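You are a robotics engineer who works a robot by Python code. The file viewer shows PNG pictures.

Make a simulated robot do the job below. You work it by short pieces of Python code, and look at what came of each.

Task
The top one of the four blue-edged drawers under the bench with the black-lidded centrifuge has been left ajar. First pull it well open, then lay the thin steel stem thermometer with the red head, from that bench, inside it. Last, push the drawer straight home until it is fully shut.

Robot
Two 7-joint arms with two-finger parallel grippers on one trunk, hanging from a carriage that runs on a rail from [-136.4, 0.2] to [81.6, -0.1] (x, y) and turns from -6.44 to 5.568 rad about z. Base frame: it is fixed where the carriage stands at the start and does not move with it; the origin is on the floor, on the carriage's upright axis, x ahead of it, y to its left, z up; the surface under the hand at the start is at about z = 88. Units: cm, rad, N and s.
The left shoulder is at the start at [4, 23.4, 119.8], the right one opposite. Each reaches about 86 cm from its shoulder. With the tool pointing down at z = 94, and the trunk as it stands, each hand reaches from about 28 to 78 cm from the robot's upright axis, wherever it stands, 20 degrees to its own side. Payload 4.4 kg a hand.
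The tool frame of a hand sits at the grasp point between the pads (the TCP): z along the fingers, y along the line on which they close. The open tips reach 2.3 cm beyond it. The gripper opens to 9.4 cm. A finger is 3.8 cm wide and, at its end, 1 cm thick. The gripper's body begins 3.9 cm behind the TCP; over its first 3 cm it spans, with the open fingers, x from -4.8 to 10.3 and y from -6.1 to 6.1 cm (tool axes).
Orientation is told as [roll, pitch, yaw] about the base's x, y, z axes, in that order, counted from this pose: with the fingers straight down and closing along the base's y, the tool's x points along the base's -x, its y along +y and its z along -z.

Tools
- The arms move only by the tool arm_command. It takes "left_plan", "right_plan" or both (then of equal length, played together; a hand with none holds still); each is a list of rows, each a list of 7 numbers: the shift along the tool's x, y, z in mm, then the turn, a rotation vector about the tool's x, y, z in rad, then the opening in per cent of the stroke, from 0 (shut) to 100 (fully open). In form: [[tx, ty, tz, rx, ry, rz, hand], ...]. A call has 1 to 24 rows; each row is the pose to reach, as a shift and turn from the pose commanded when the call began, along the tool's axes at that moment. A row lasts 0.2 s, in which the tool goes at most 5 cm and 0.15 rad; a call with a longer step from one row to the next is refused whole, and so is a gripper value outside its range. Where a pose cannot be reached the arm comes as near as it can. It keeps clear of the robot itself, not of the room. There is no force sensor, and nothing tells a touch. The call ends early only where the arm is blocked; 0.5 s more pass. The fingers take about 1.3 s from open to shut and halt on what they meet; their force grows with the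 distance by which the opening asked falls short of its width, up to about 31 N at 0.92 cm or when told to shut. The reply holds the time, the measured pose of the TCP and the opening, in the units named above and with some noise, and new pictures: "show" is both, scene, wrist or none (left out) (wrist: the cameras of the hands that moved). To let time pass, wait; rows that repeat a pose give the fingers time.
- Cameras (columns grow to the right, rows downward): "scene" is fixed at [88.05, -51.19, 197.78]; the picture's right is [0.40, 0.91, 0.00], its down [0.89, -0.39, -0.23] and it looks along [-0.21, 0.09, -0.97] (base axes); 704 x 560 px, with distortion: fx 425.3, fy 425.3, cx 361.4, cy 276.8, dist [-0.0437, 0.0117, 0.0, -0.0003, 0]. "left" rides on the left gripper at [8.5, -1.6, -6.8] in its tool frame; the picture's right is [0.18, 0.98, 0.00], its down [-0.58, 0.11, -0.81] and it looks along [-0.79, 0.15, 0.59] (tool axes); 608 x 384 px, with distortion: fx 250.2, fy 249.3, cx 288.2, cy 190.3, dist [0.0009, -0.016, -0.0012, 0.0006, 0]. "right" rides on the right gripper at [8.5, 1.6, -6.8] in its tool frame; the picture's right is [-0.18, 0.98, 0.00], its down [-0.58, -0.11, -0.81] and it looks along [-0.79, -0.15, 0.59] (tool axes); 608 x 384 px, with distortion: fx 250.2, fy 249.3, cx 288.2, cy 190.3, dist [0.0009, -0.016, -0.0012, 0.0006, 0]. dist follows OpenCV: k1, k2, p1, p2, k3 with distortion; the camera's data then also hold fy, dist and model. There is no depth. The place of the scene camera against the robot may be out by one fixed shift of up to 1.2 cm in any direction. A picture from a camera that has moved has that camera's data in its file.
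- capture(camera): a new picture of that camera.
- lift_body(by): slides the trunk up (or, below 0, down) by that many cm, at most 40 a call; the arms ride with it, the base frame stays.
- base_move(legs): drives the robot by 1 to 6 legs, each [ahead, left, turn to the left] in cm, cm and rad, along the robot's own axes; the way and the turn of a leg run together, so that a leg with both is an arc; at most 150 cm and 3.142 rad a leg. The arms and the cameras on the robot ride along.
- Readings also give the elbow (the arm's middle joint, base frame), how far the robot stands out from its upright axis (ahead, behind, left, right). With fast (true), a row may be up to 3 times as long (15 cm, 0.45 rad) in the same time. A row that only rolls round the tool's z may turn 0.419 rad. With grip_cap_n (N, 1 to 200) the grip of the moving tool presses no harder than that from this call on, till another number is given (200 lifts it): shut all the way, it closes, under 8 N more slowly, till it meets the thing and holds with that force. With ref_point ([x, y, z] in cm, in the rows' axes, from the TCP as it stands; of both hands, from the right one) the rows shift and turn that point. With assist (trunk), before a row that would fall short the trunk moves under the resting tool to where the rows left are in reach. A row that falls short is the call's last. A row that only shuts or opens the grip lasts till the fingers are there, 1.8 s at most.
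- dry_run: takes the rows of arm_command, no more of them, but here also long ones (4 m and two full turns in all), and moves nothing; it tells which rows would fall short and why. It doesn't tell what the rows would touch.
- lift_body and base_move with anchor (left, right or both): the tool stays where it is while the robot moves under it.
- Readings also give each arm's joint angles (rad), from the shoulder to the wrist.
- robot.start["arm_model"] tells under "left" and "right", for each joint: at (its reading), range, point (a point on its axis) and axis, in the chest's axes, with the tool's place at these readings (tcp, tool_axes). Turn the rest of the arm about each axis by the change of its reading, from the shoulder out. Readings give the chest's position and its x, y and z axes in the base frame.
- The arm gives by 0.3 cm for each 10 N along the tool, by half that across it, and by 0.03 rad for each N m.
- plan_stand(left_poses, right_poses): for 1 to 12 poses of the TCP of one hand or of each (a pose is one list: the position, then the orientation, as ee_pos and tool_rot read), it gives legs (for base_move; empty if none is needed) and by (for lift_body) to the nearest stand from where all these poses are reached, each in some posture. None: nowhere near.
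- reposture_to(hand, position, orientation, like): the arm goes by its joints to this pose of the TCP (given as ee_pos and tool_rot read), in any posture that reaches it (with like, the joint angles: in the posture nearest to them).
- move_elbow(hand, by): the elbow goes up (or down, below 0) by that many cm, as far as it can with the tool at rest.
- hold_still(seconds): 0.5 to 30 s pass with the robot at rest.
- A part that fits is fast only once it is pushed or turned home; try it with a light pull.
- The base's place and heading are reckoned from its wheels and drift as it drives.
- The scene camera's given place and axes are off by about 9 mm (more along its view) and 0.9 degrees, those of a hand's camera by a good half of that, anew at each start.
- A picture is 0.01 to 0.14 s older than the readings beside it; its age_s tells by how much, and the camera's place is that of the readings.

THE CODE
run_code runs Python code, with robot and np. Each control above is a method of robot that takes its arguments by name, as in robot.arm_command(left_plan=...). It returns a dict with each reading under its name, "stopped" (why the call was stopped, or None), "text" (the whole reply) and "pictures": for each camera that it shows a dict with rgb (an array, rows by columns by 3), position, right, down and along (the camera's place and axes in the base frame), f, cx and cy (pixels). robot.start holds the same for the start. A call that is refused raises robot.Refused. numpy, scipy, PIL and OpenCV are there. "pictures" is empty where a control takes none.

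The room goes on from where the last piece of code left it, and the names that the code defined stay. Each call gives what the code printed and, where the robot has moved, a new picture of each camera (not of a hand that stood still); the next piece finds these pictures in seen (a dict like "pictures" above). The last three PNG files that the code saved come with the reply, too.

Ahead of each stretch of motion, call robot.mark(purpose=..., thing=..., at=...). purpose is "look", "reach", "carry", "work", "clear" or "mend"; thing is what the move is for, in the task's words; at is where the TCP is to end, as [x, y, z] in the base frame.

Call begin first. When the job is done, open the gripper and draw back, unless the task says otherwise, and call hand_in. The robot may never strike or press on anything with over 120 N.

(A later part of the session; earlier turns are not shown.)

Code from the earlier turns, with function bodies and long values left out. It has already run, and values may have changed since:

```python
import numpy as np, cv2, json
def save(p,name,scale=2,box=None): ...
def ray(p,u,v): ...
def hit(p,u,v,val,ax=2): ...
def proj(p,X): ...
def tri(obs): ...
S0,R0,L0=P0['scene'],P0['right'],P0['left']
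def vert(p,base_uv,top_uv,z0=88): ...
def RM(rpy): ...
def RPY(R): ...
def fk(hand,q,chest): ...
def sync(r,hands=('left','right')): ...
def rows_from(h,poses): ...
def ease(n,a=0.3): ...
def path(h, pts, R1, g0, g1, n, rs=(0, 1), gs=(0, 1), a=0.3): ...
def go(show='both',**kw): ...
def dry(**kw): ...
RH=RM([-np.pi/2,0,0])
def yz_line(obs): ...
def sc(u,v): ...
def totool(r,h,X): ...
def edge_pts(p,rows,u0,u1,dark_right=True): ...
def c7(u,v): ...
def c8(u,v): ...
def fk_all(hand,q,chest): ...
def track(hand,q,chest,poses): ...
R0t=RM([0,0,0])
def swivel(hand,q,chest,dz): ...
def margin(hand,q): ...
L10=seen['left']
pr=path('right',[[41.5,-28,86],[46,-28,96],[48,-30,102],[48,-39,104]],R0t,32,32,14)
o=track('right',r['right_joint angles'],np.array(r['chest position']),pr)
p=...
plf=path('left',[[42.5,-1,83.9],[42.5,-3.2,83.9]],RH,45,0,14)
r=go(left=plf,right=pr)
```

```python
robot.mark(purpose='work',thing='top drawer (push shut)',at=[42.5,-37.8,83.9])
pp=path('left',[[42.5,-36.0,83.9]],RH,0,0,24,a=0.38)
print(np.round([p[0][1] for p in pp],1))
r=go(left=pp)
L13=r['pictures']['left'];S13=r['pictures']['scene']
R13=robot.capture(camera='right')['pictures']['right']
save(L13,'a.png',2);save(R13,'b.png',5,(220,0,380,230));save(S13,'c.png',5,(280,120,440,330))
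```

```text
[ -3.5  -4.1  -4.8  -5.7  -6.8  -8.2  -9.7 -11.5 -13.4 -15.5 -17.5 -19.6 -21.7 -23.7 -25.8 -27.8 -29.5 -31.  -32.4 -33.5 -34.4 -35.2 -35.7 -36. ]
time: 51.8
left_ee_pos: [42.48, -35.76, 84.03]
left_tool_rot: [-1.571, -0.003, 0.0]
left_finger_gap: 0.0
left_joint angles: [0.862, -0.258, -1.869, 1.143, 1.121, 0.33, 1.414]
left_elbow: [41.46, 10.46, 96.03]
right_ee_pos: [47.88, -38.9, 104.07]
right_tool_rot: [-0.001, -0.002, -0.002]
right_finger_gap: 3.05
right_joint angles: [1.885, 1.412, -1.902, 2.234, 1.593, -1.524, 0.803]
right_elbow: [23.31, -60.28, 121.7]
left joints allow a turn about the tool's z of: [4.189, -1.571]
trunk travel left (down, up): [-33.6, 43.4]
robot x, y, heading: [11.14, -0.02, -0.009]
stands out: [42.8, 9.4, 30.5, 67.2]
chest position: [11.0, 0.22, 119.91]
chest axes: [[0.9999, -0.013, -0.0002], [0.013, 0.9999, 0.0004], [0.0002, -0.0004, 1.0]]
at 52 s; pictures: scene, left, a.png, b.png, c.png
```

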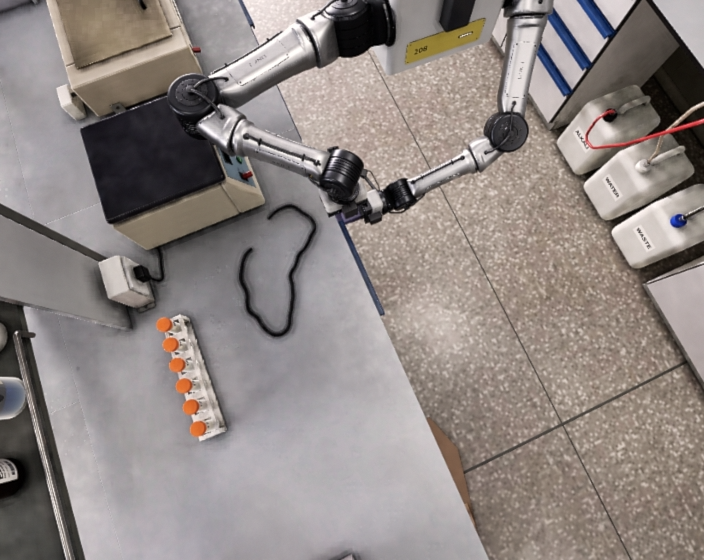

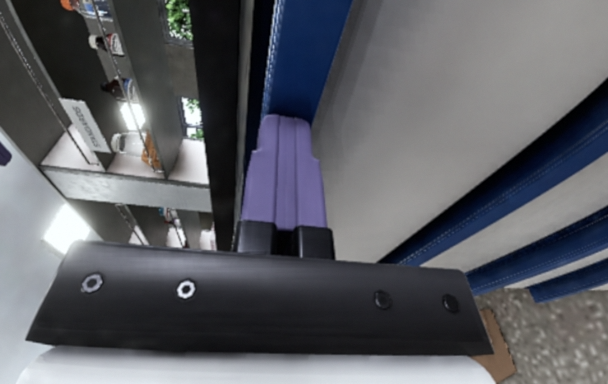

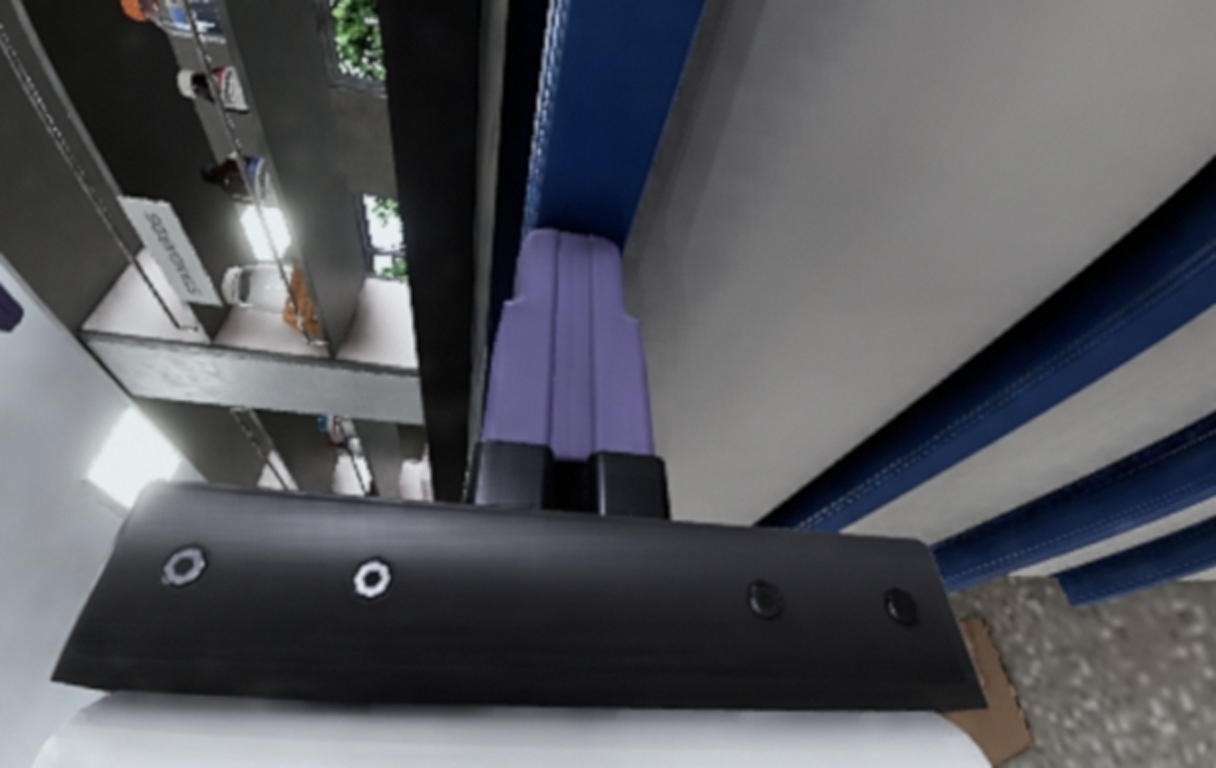

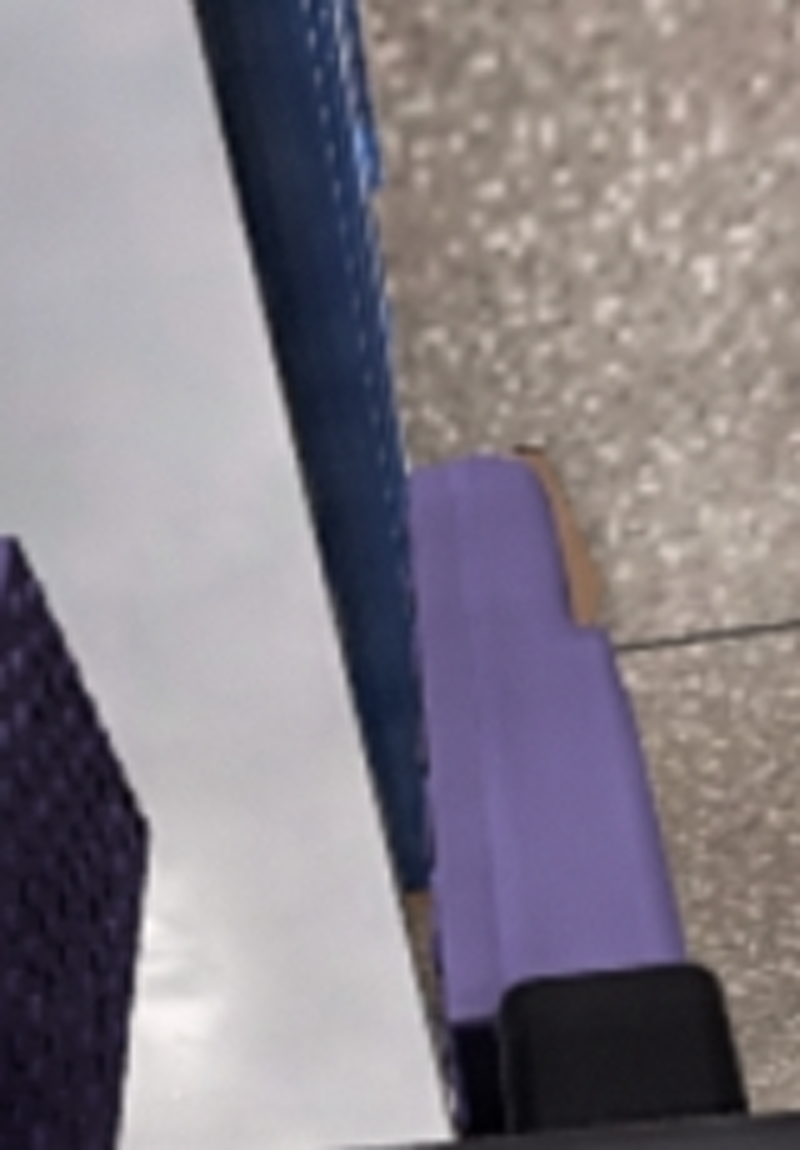

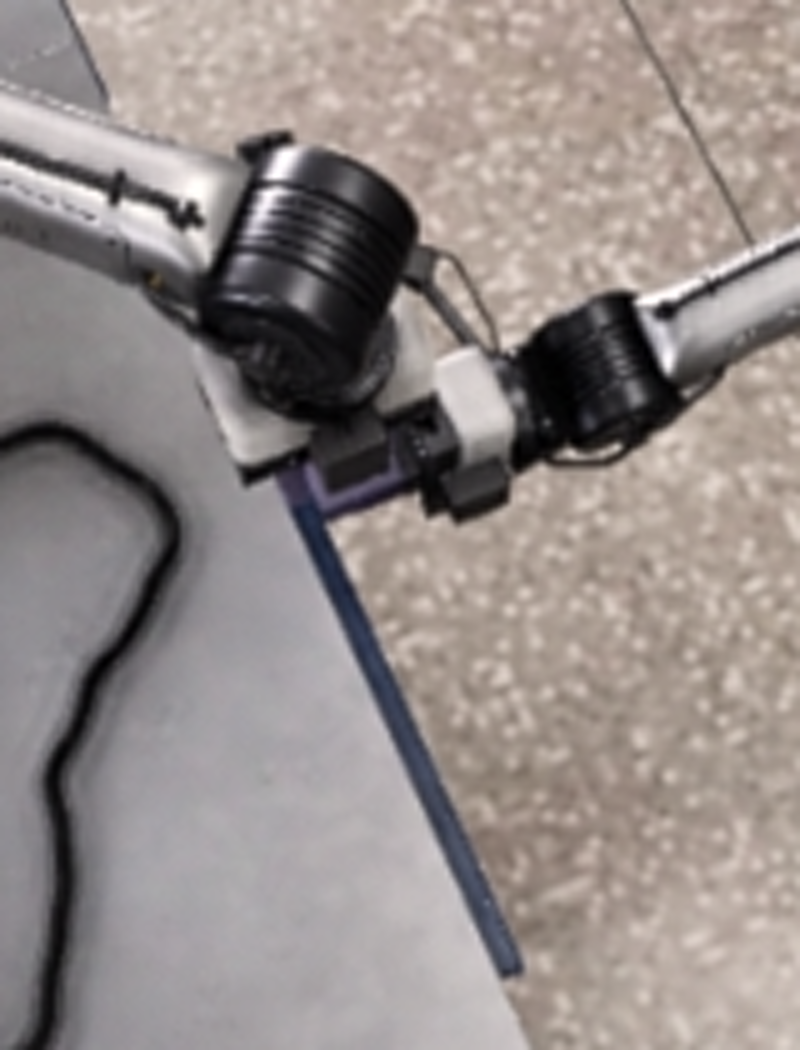

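```python
print(hit(S13,384.6,314.4,84.5),hit(S0,393.7,309.7,84.5))
r=go(left=path('left',[[42.5,-38.0,83.9]],RH,0,0,5,a=0.4))
L14=r['pictures']['left'];S14=r['pictures']['scene']
R14=robot.capture(camera='right')['pictures']['right']
save(L14,'a.png',2);save(R14,'b.png',5,(220,0,380,230));save(S14,'c.png',5,(280,120,440,330))
```

```text
[ 75.49 -38.82  84.5 ] [ 75.33 -36.05  84.5 ]
time: 52.9
left_ee_pos: [42.29, -37.19, 83.97]
left_tool_rot: [-1.575, -0.001, -0.001]
left_finger_gap: 0.0
left_joint angles: [0.871, -0.312, -1.895, 1.07, 1.107, 0.36, 1.466]
left_elbow: [41.1, 8.95, 96.98]
right_ee_pos: [47.75, -38.7, 103.93]
right_tool_rot: [0.001, -0.002, -0.001]
right_finger_gap: 3.05
right_joint angles: [1.885, 1.412, -1.902, 2.234, 1.592, -1.524, 0.803]
right_elbow: [23.31, -60.28, 121.7]
left joints allow a turn about the tool's z of: [2.793, -1.571]
trunk travel left (down, up): [-33.6, 43.4]
robot x, y, heading: [11.13, -0.02, -0.009]
stands out: [42.8, 9.4, 30.9, 67.0]
chest position: [10.99, 0.21, 119.74]
chest axes: [[0.9999, -0.0127, -0.0004], [0.0127, 0.9999, 0.0024], [0.0004, -0.0025, 1.0]]
at 53 s; pictures: scene, left, a.png, b.png, c.png
```

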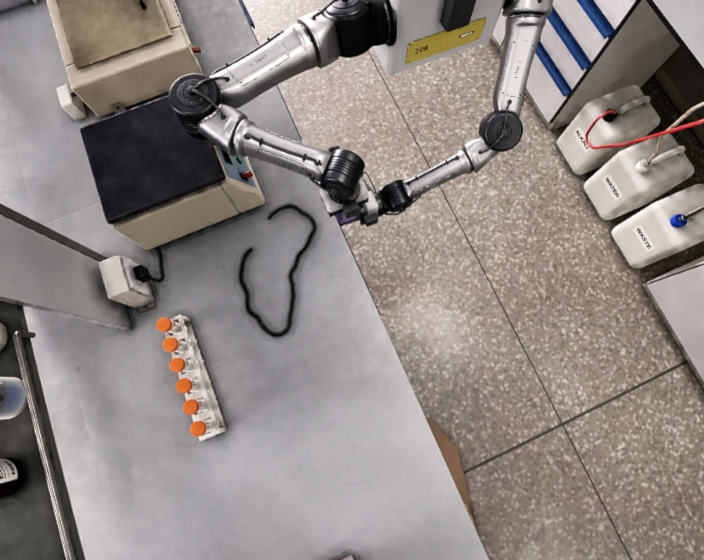

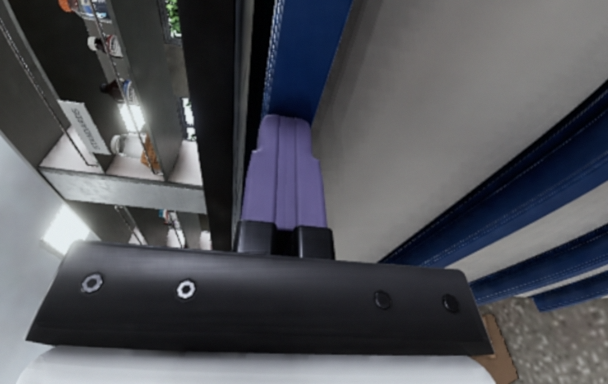

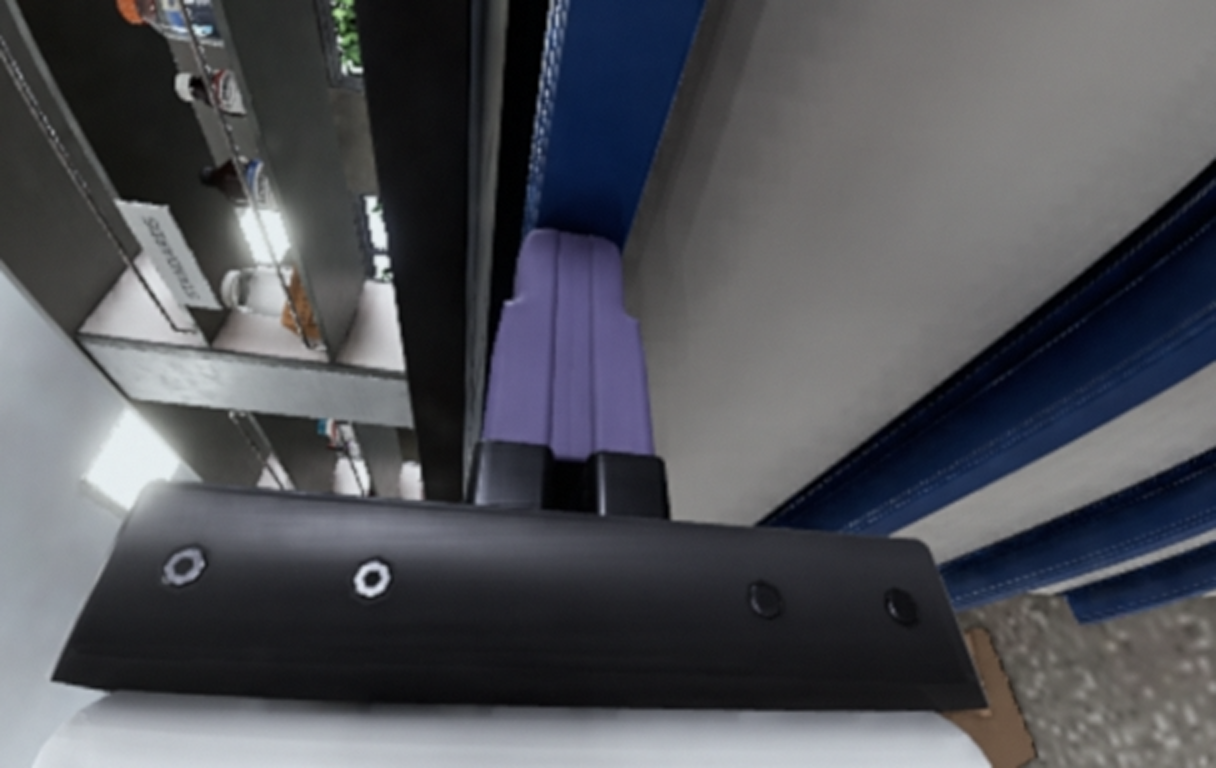

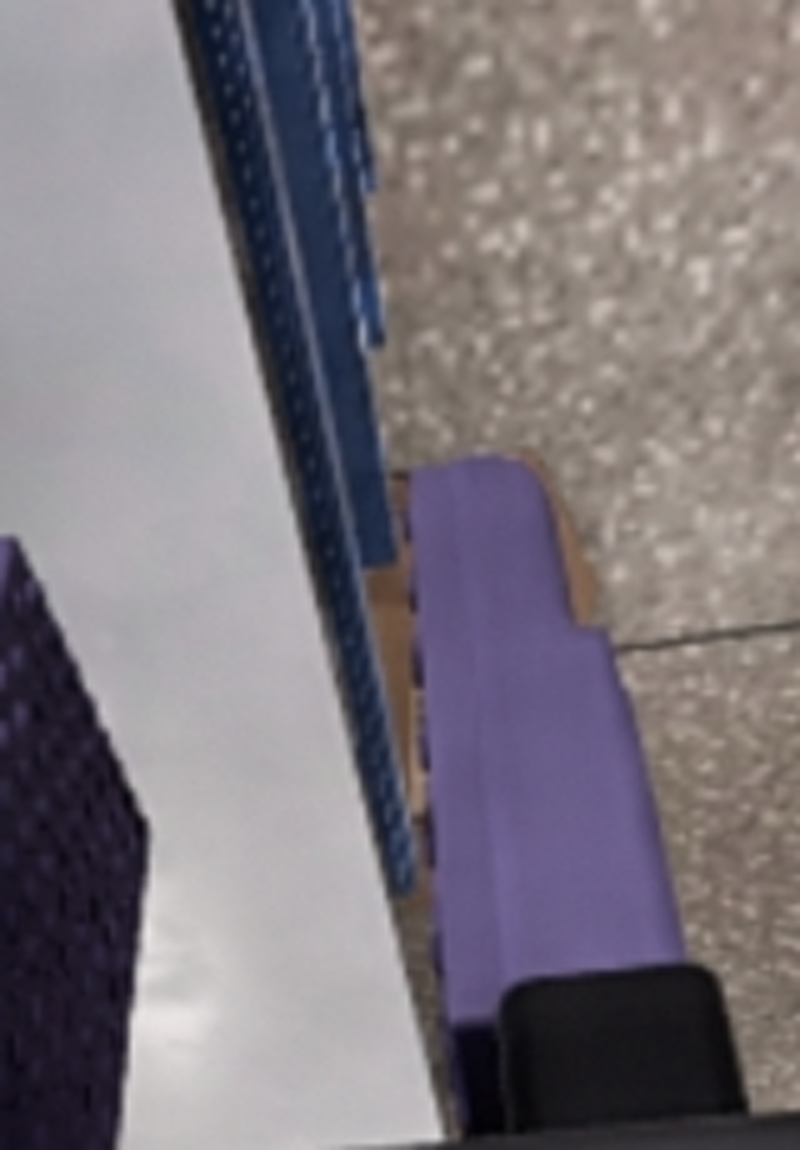

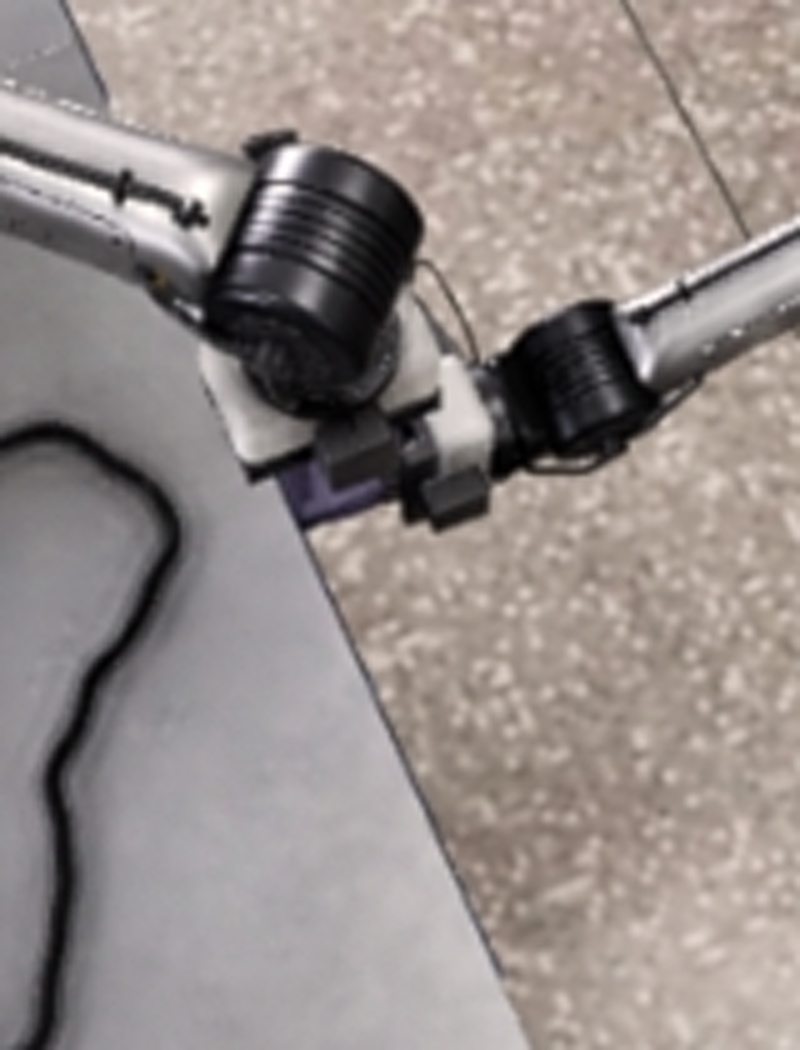

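```python
robot.mark(purpose='clear',thing='top drawer',at=[42.5,-21,86])
r=go(left=path('left',[[42.5,-30,83.9],[42.5,-21,86]],RH,0,100,10,gs=(0.2,0.9)))
L15=r['pictures']['left'];S15=r['pictures']['scene']
R15=robot.capture(camera='right')['pictures']['right']
save(L15,'a.png',2);save(np.hstack([R14['rgb'][0:200,240:330],R15['rgb'][0:200,240:330]]),'b.png',6)
save(np.hstack([S0['rgb'][0:460,40:340],S15['rgb'][0:460,40:340]]),'c.png',2.4)
```

```text
time: 55.4
left_ee_pos: [42.47, -20.95, 85.81]
left_tool_rot: [-1.573, 0.001, -0.002]
left_finger_gap: 9.39
left_joint angles: [0.838, 0.182, -1.763, 1.667, 1.18, 0.213, 1.204]
left_elbow: [42.91, 26.79, 94.38]
right_ee_pos: [47.87, -38.99, 103.93]
right_tool_rot: [-0.001, -0.002, -0.002]
right_finger_gap: 3.05
right_joint angles: [1.887, 1.412, -1.902, 2.234, 1.593, -1.525, 0.803]
right_elbow: [23.31, -60.28, 121.7]
left joints allow a turn about the tool's z of: [6.283, -1.92]
trunk travel left (down, up): [-33.6, 43.4]
robot x, y, heading: [11.13, -0.02, -0.009]
stands out: [42.8, 9.4, 33.4, 67.3]
chest position: [11.13, -0.08, 119.91]
chest axes: [[0.9999, -0.013, 0.0], [0.013, 0.9999, 0.0], [0.0, 0.0, 1.0]]
at 55 s; pictures: scene, right, left, a.png, b.png, c.png
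```

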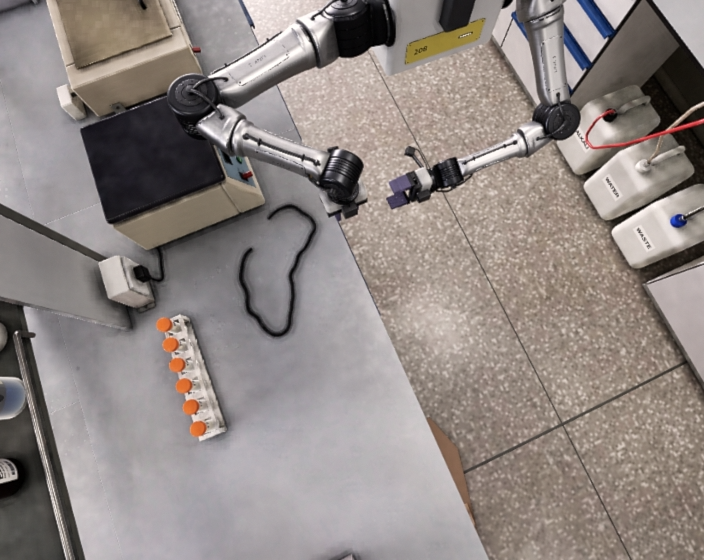

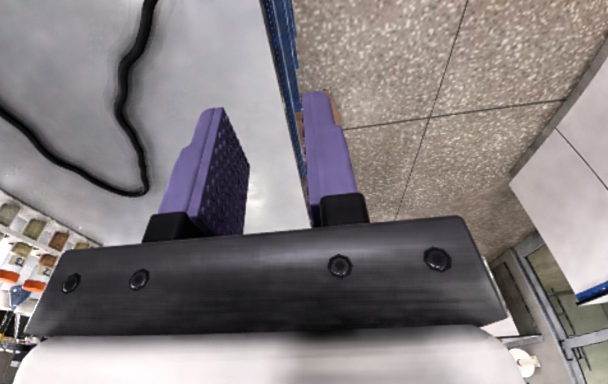

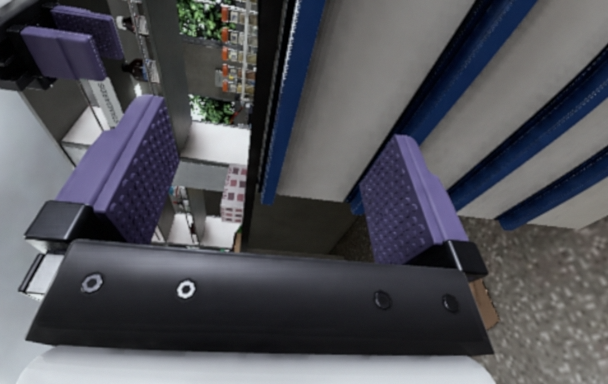

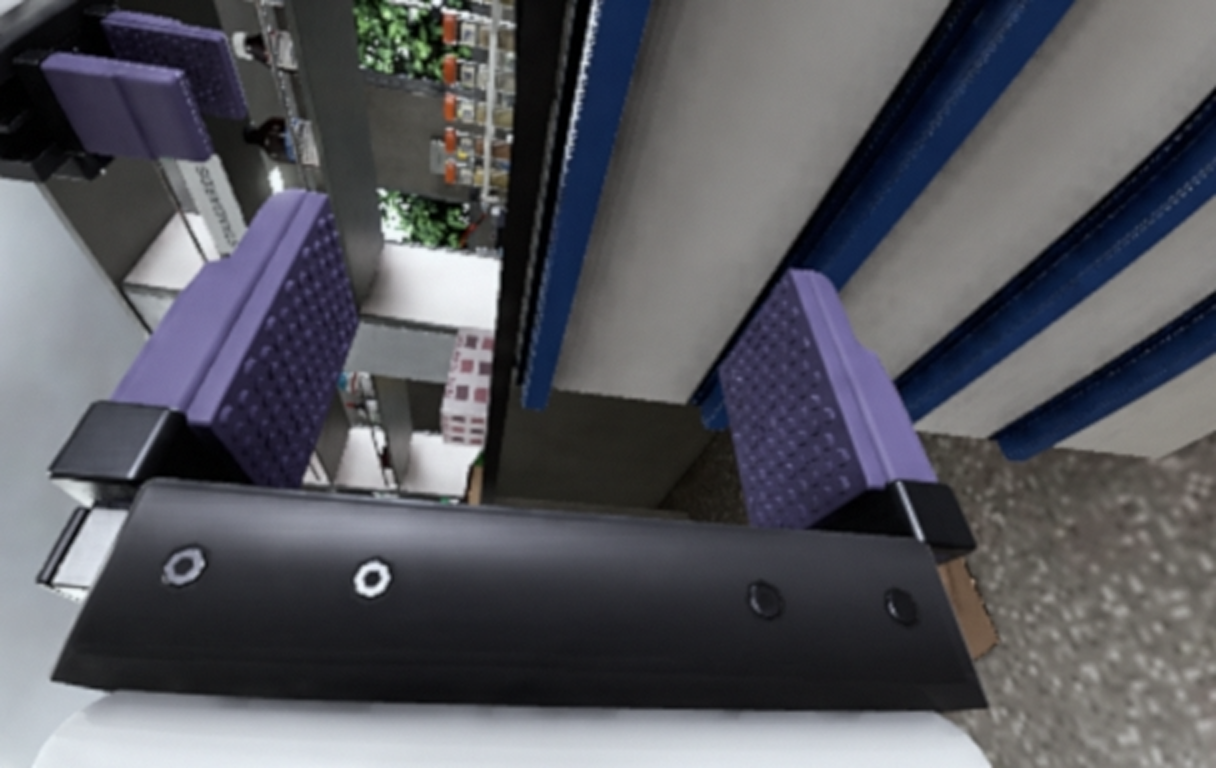

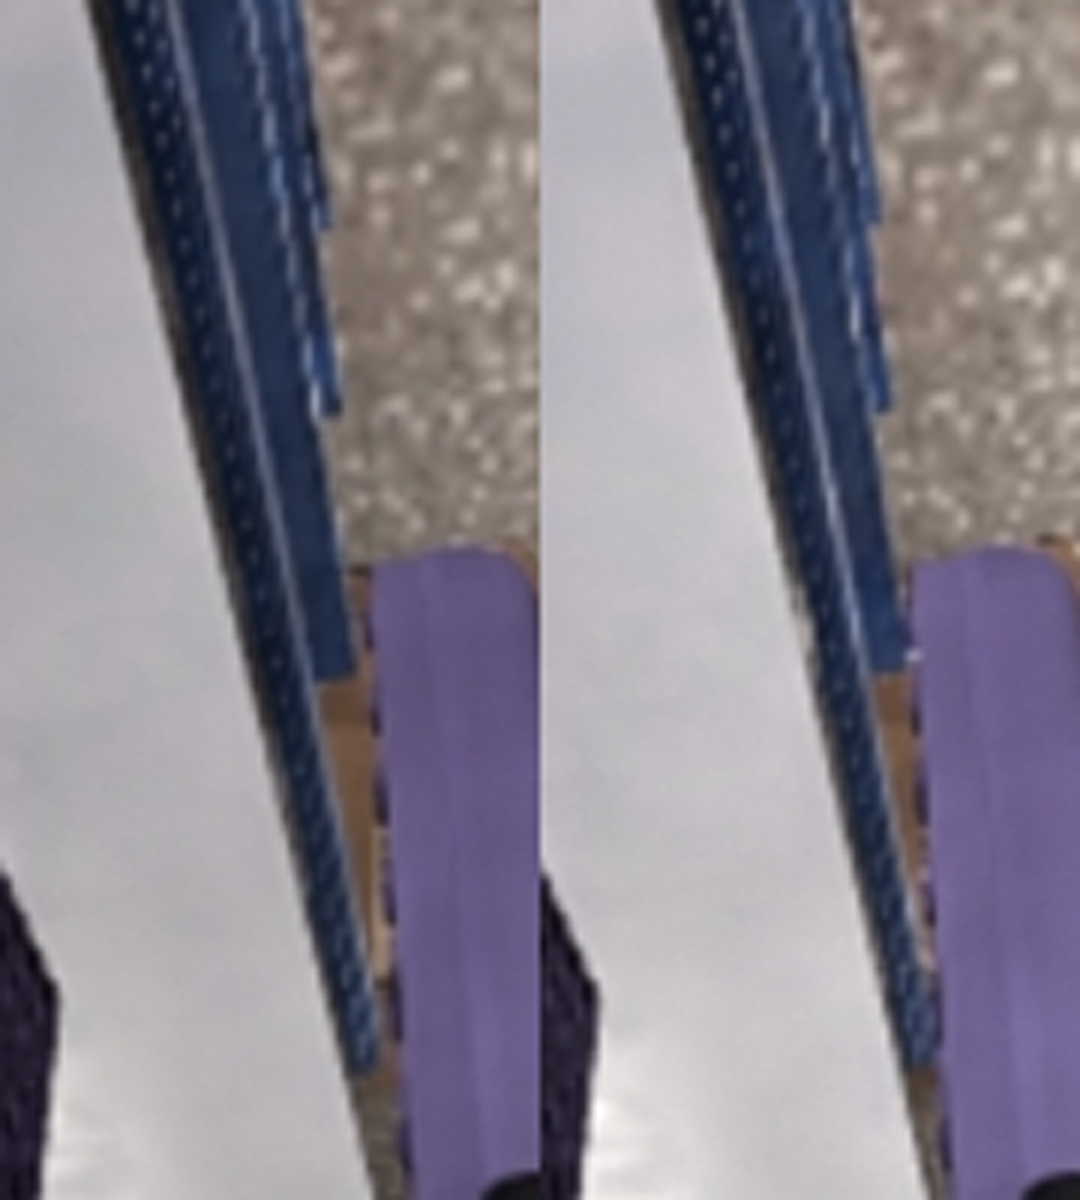

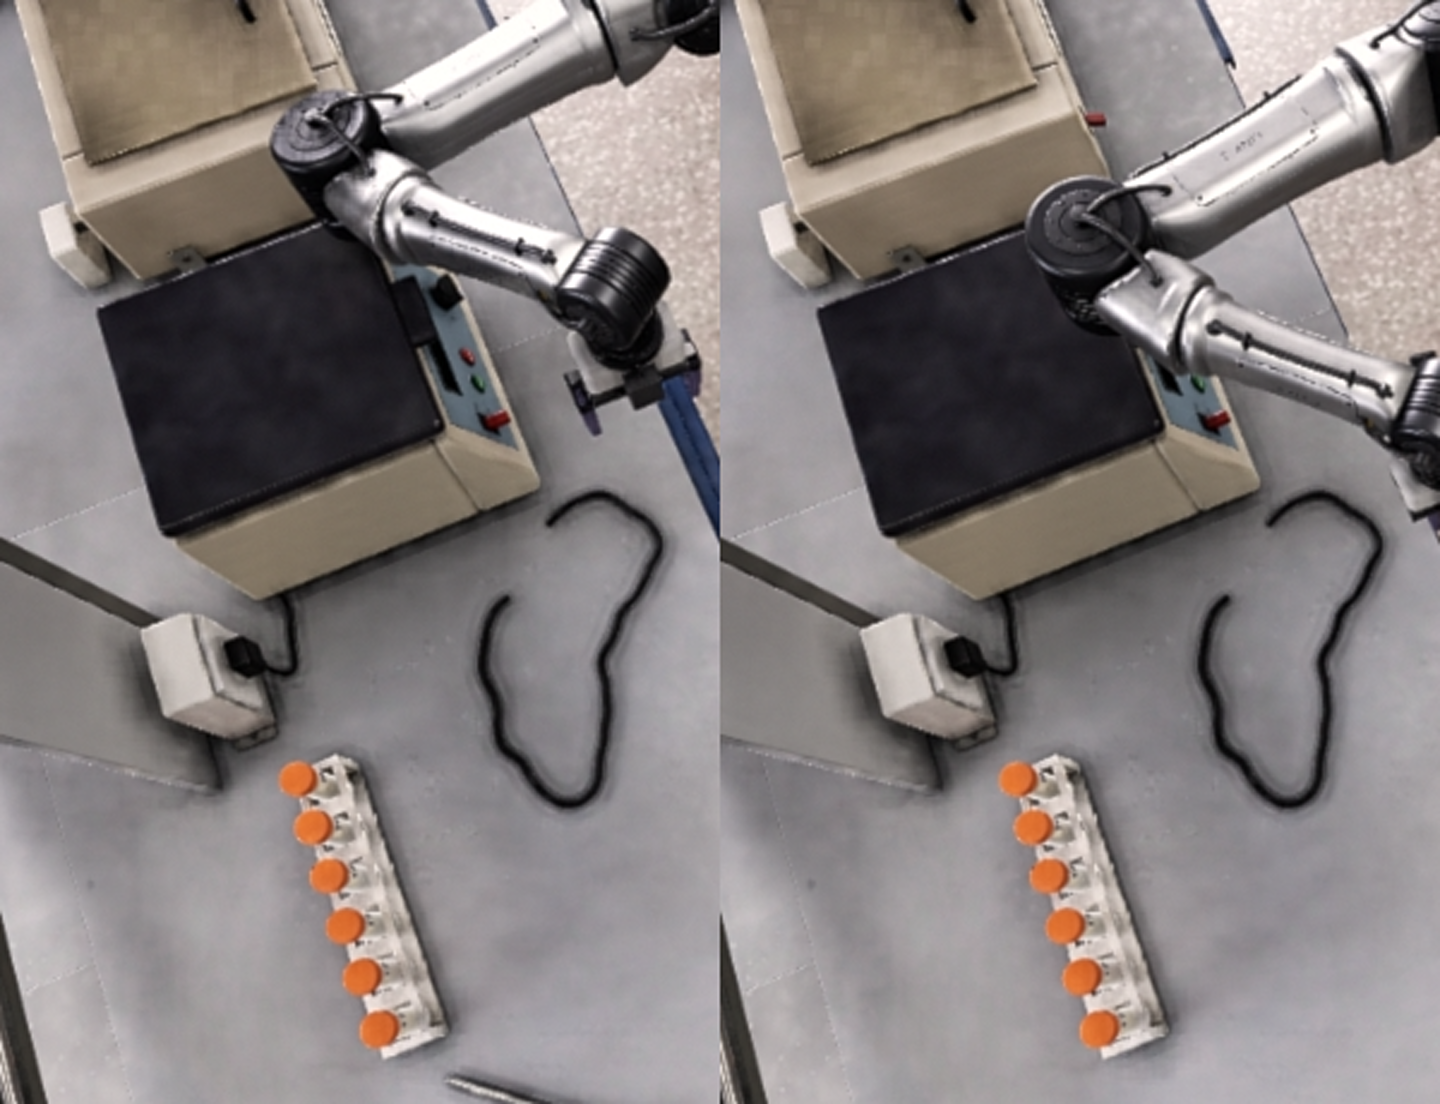

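Request:
hand_in()

```text
Handed in.
```

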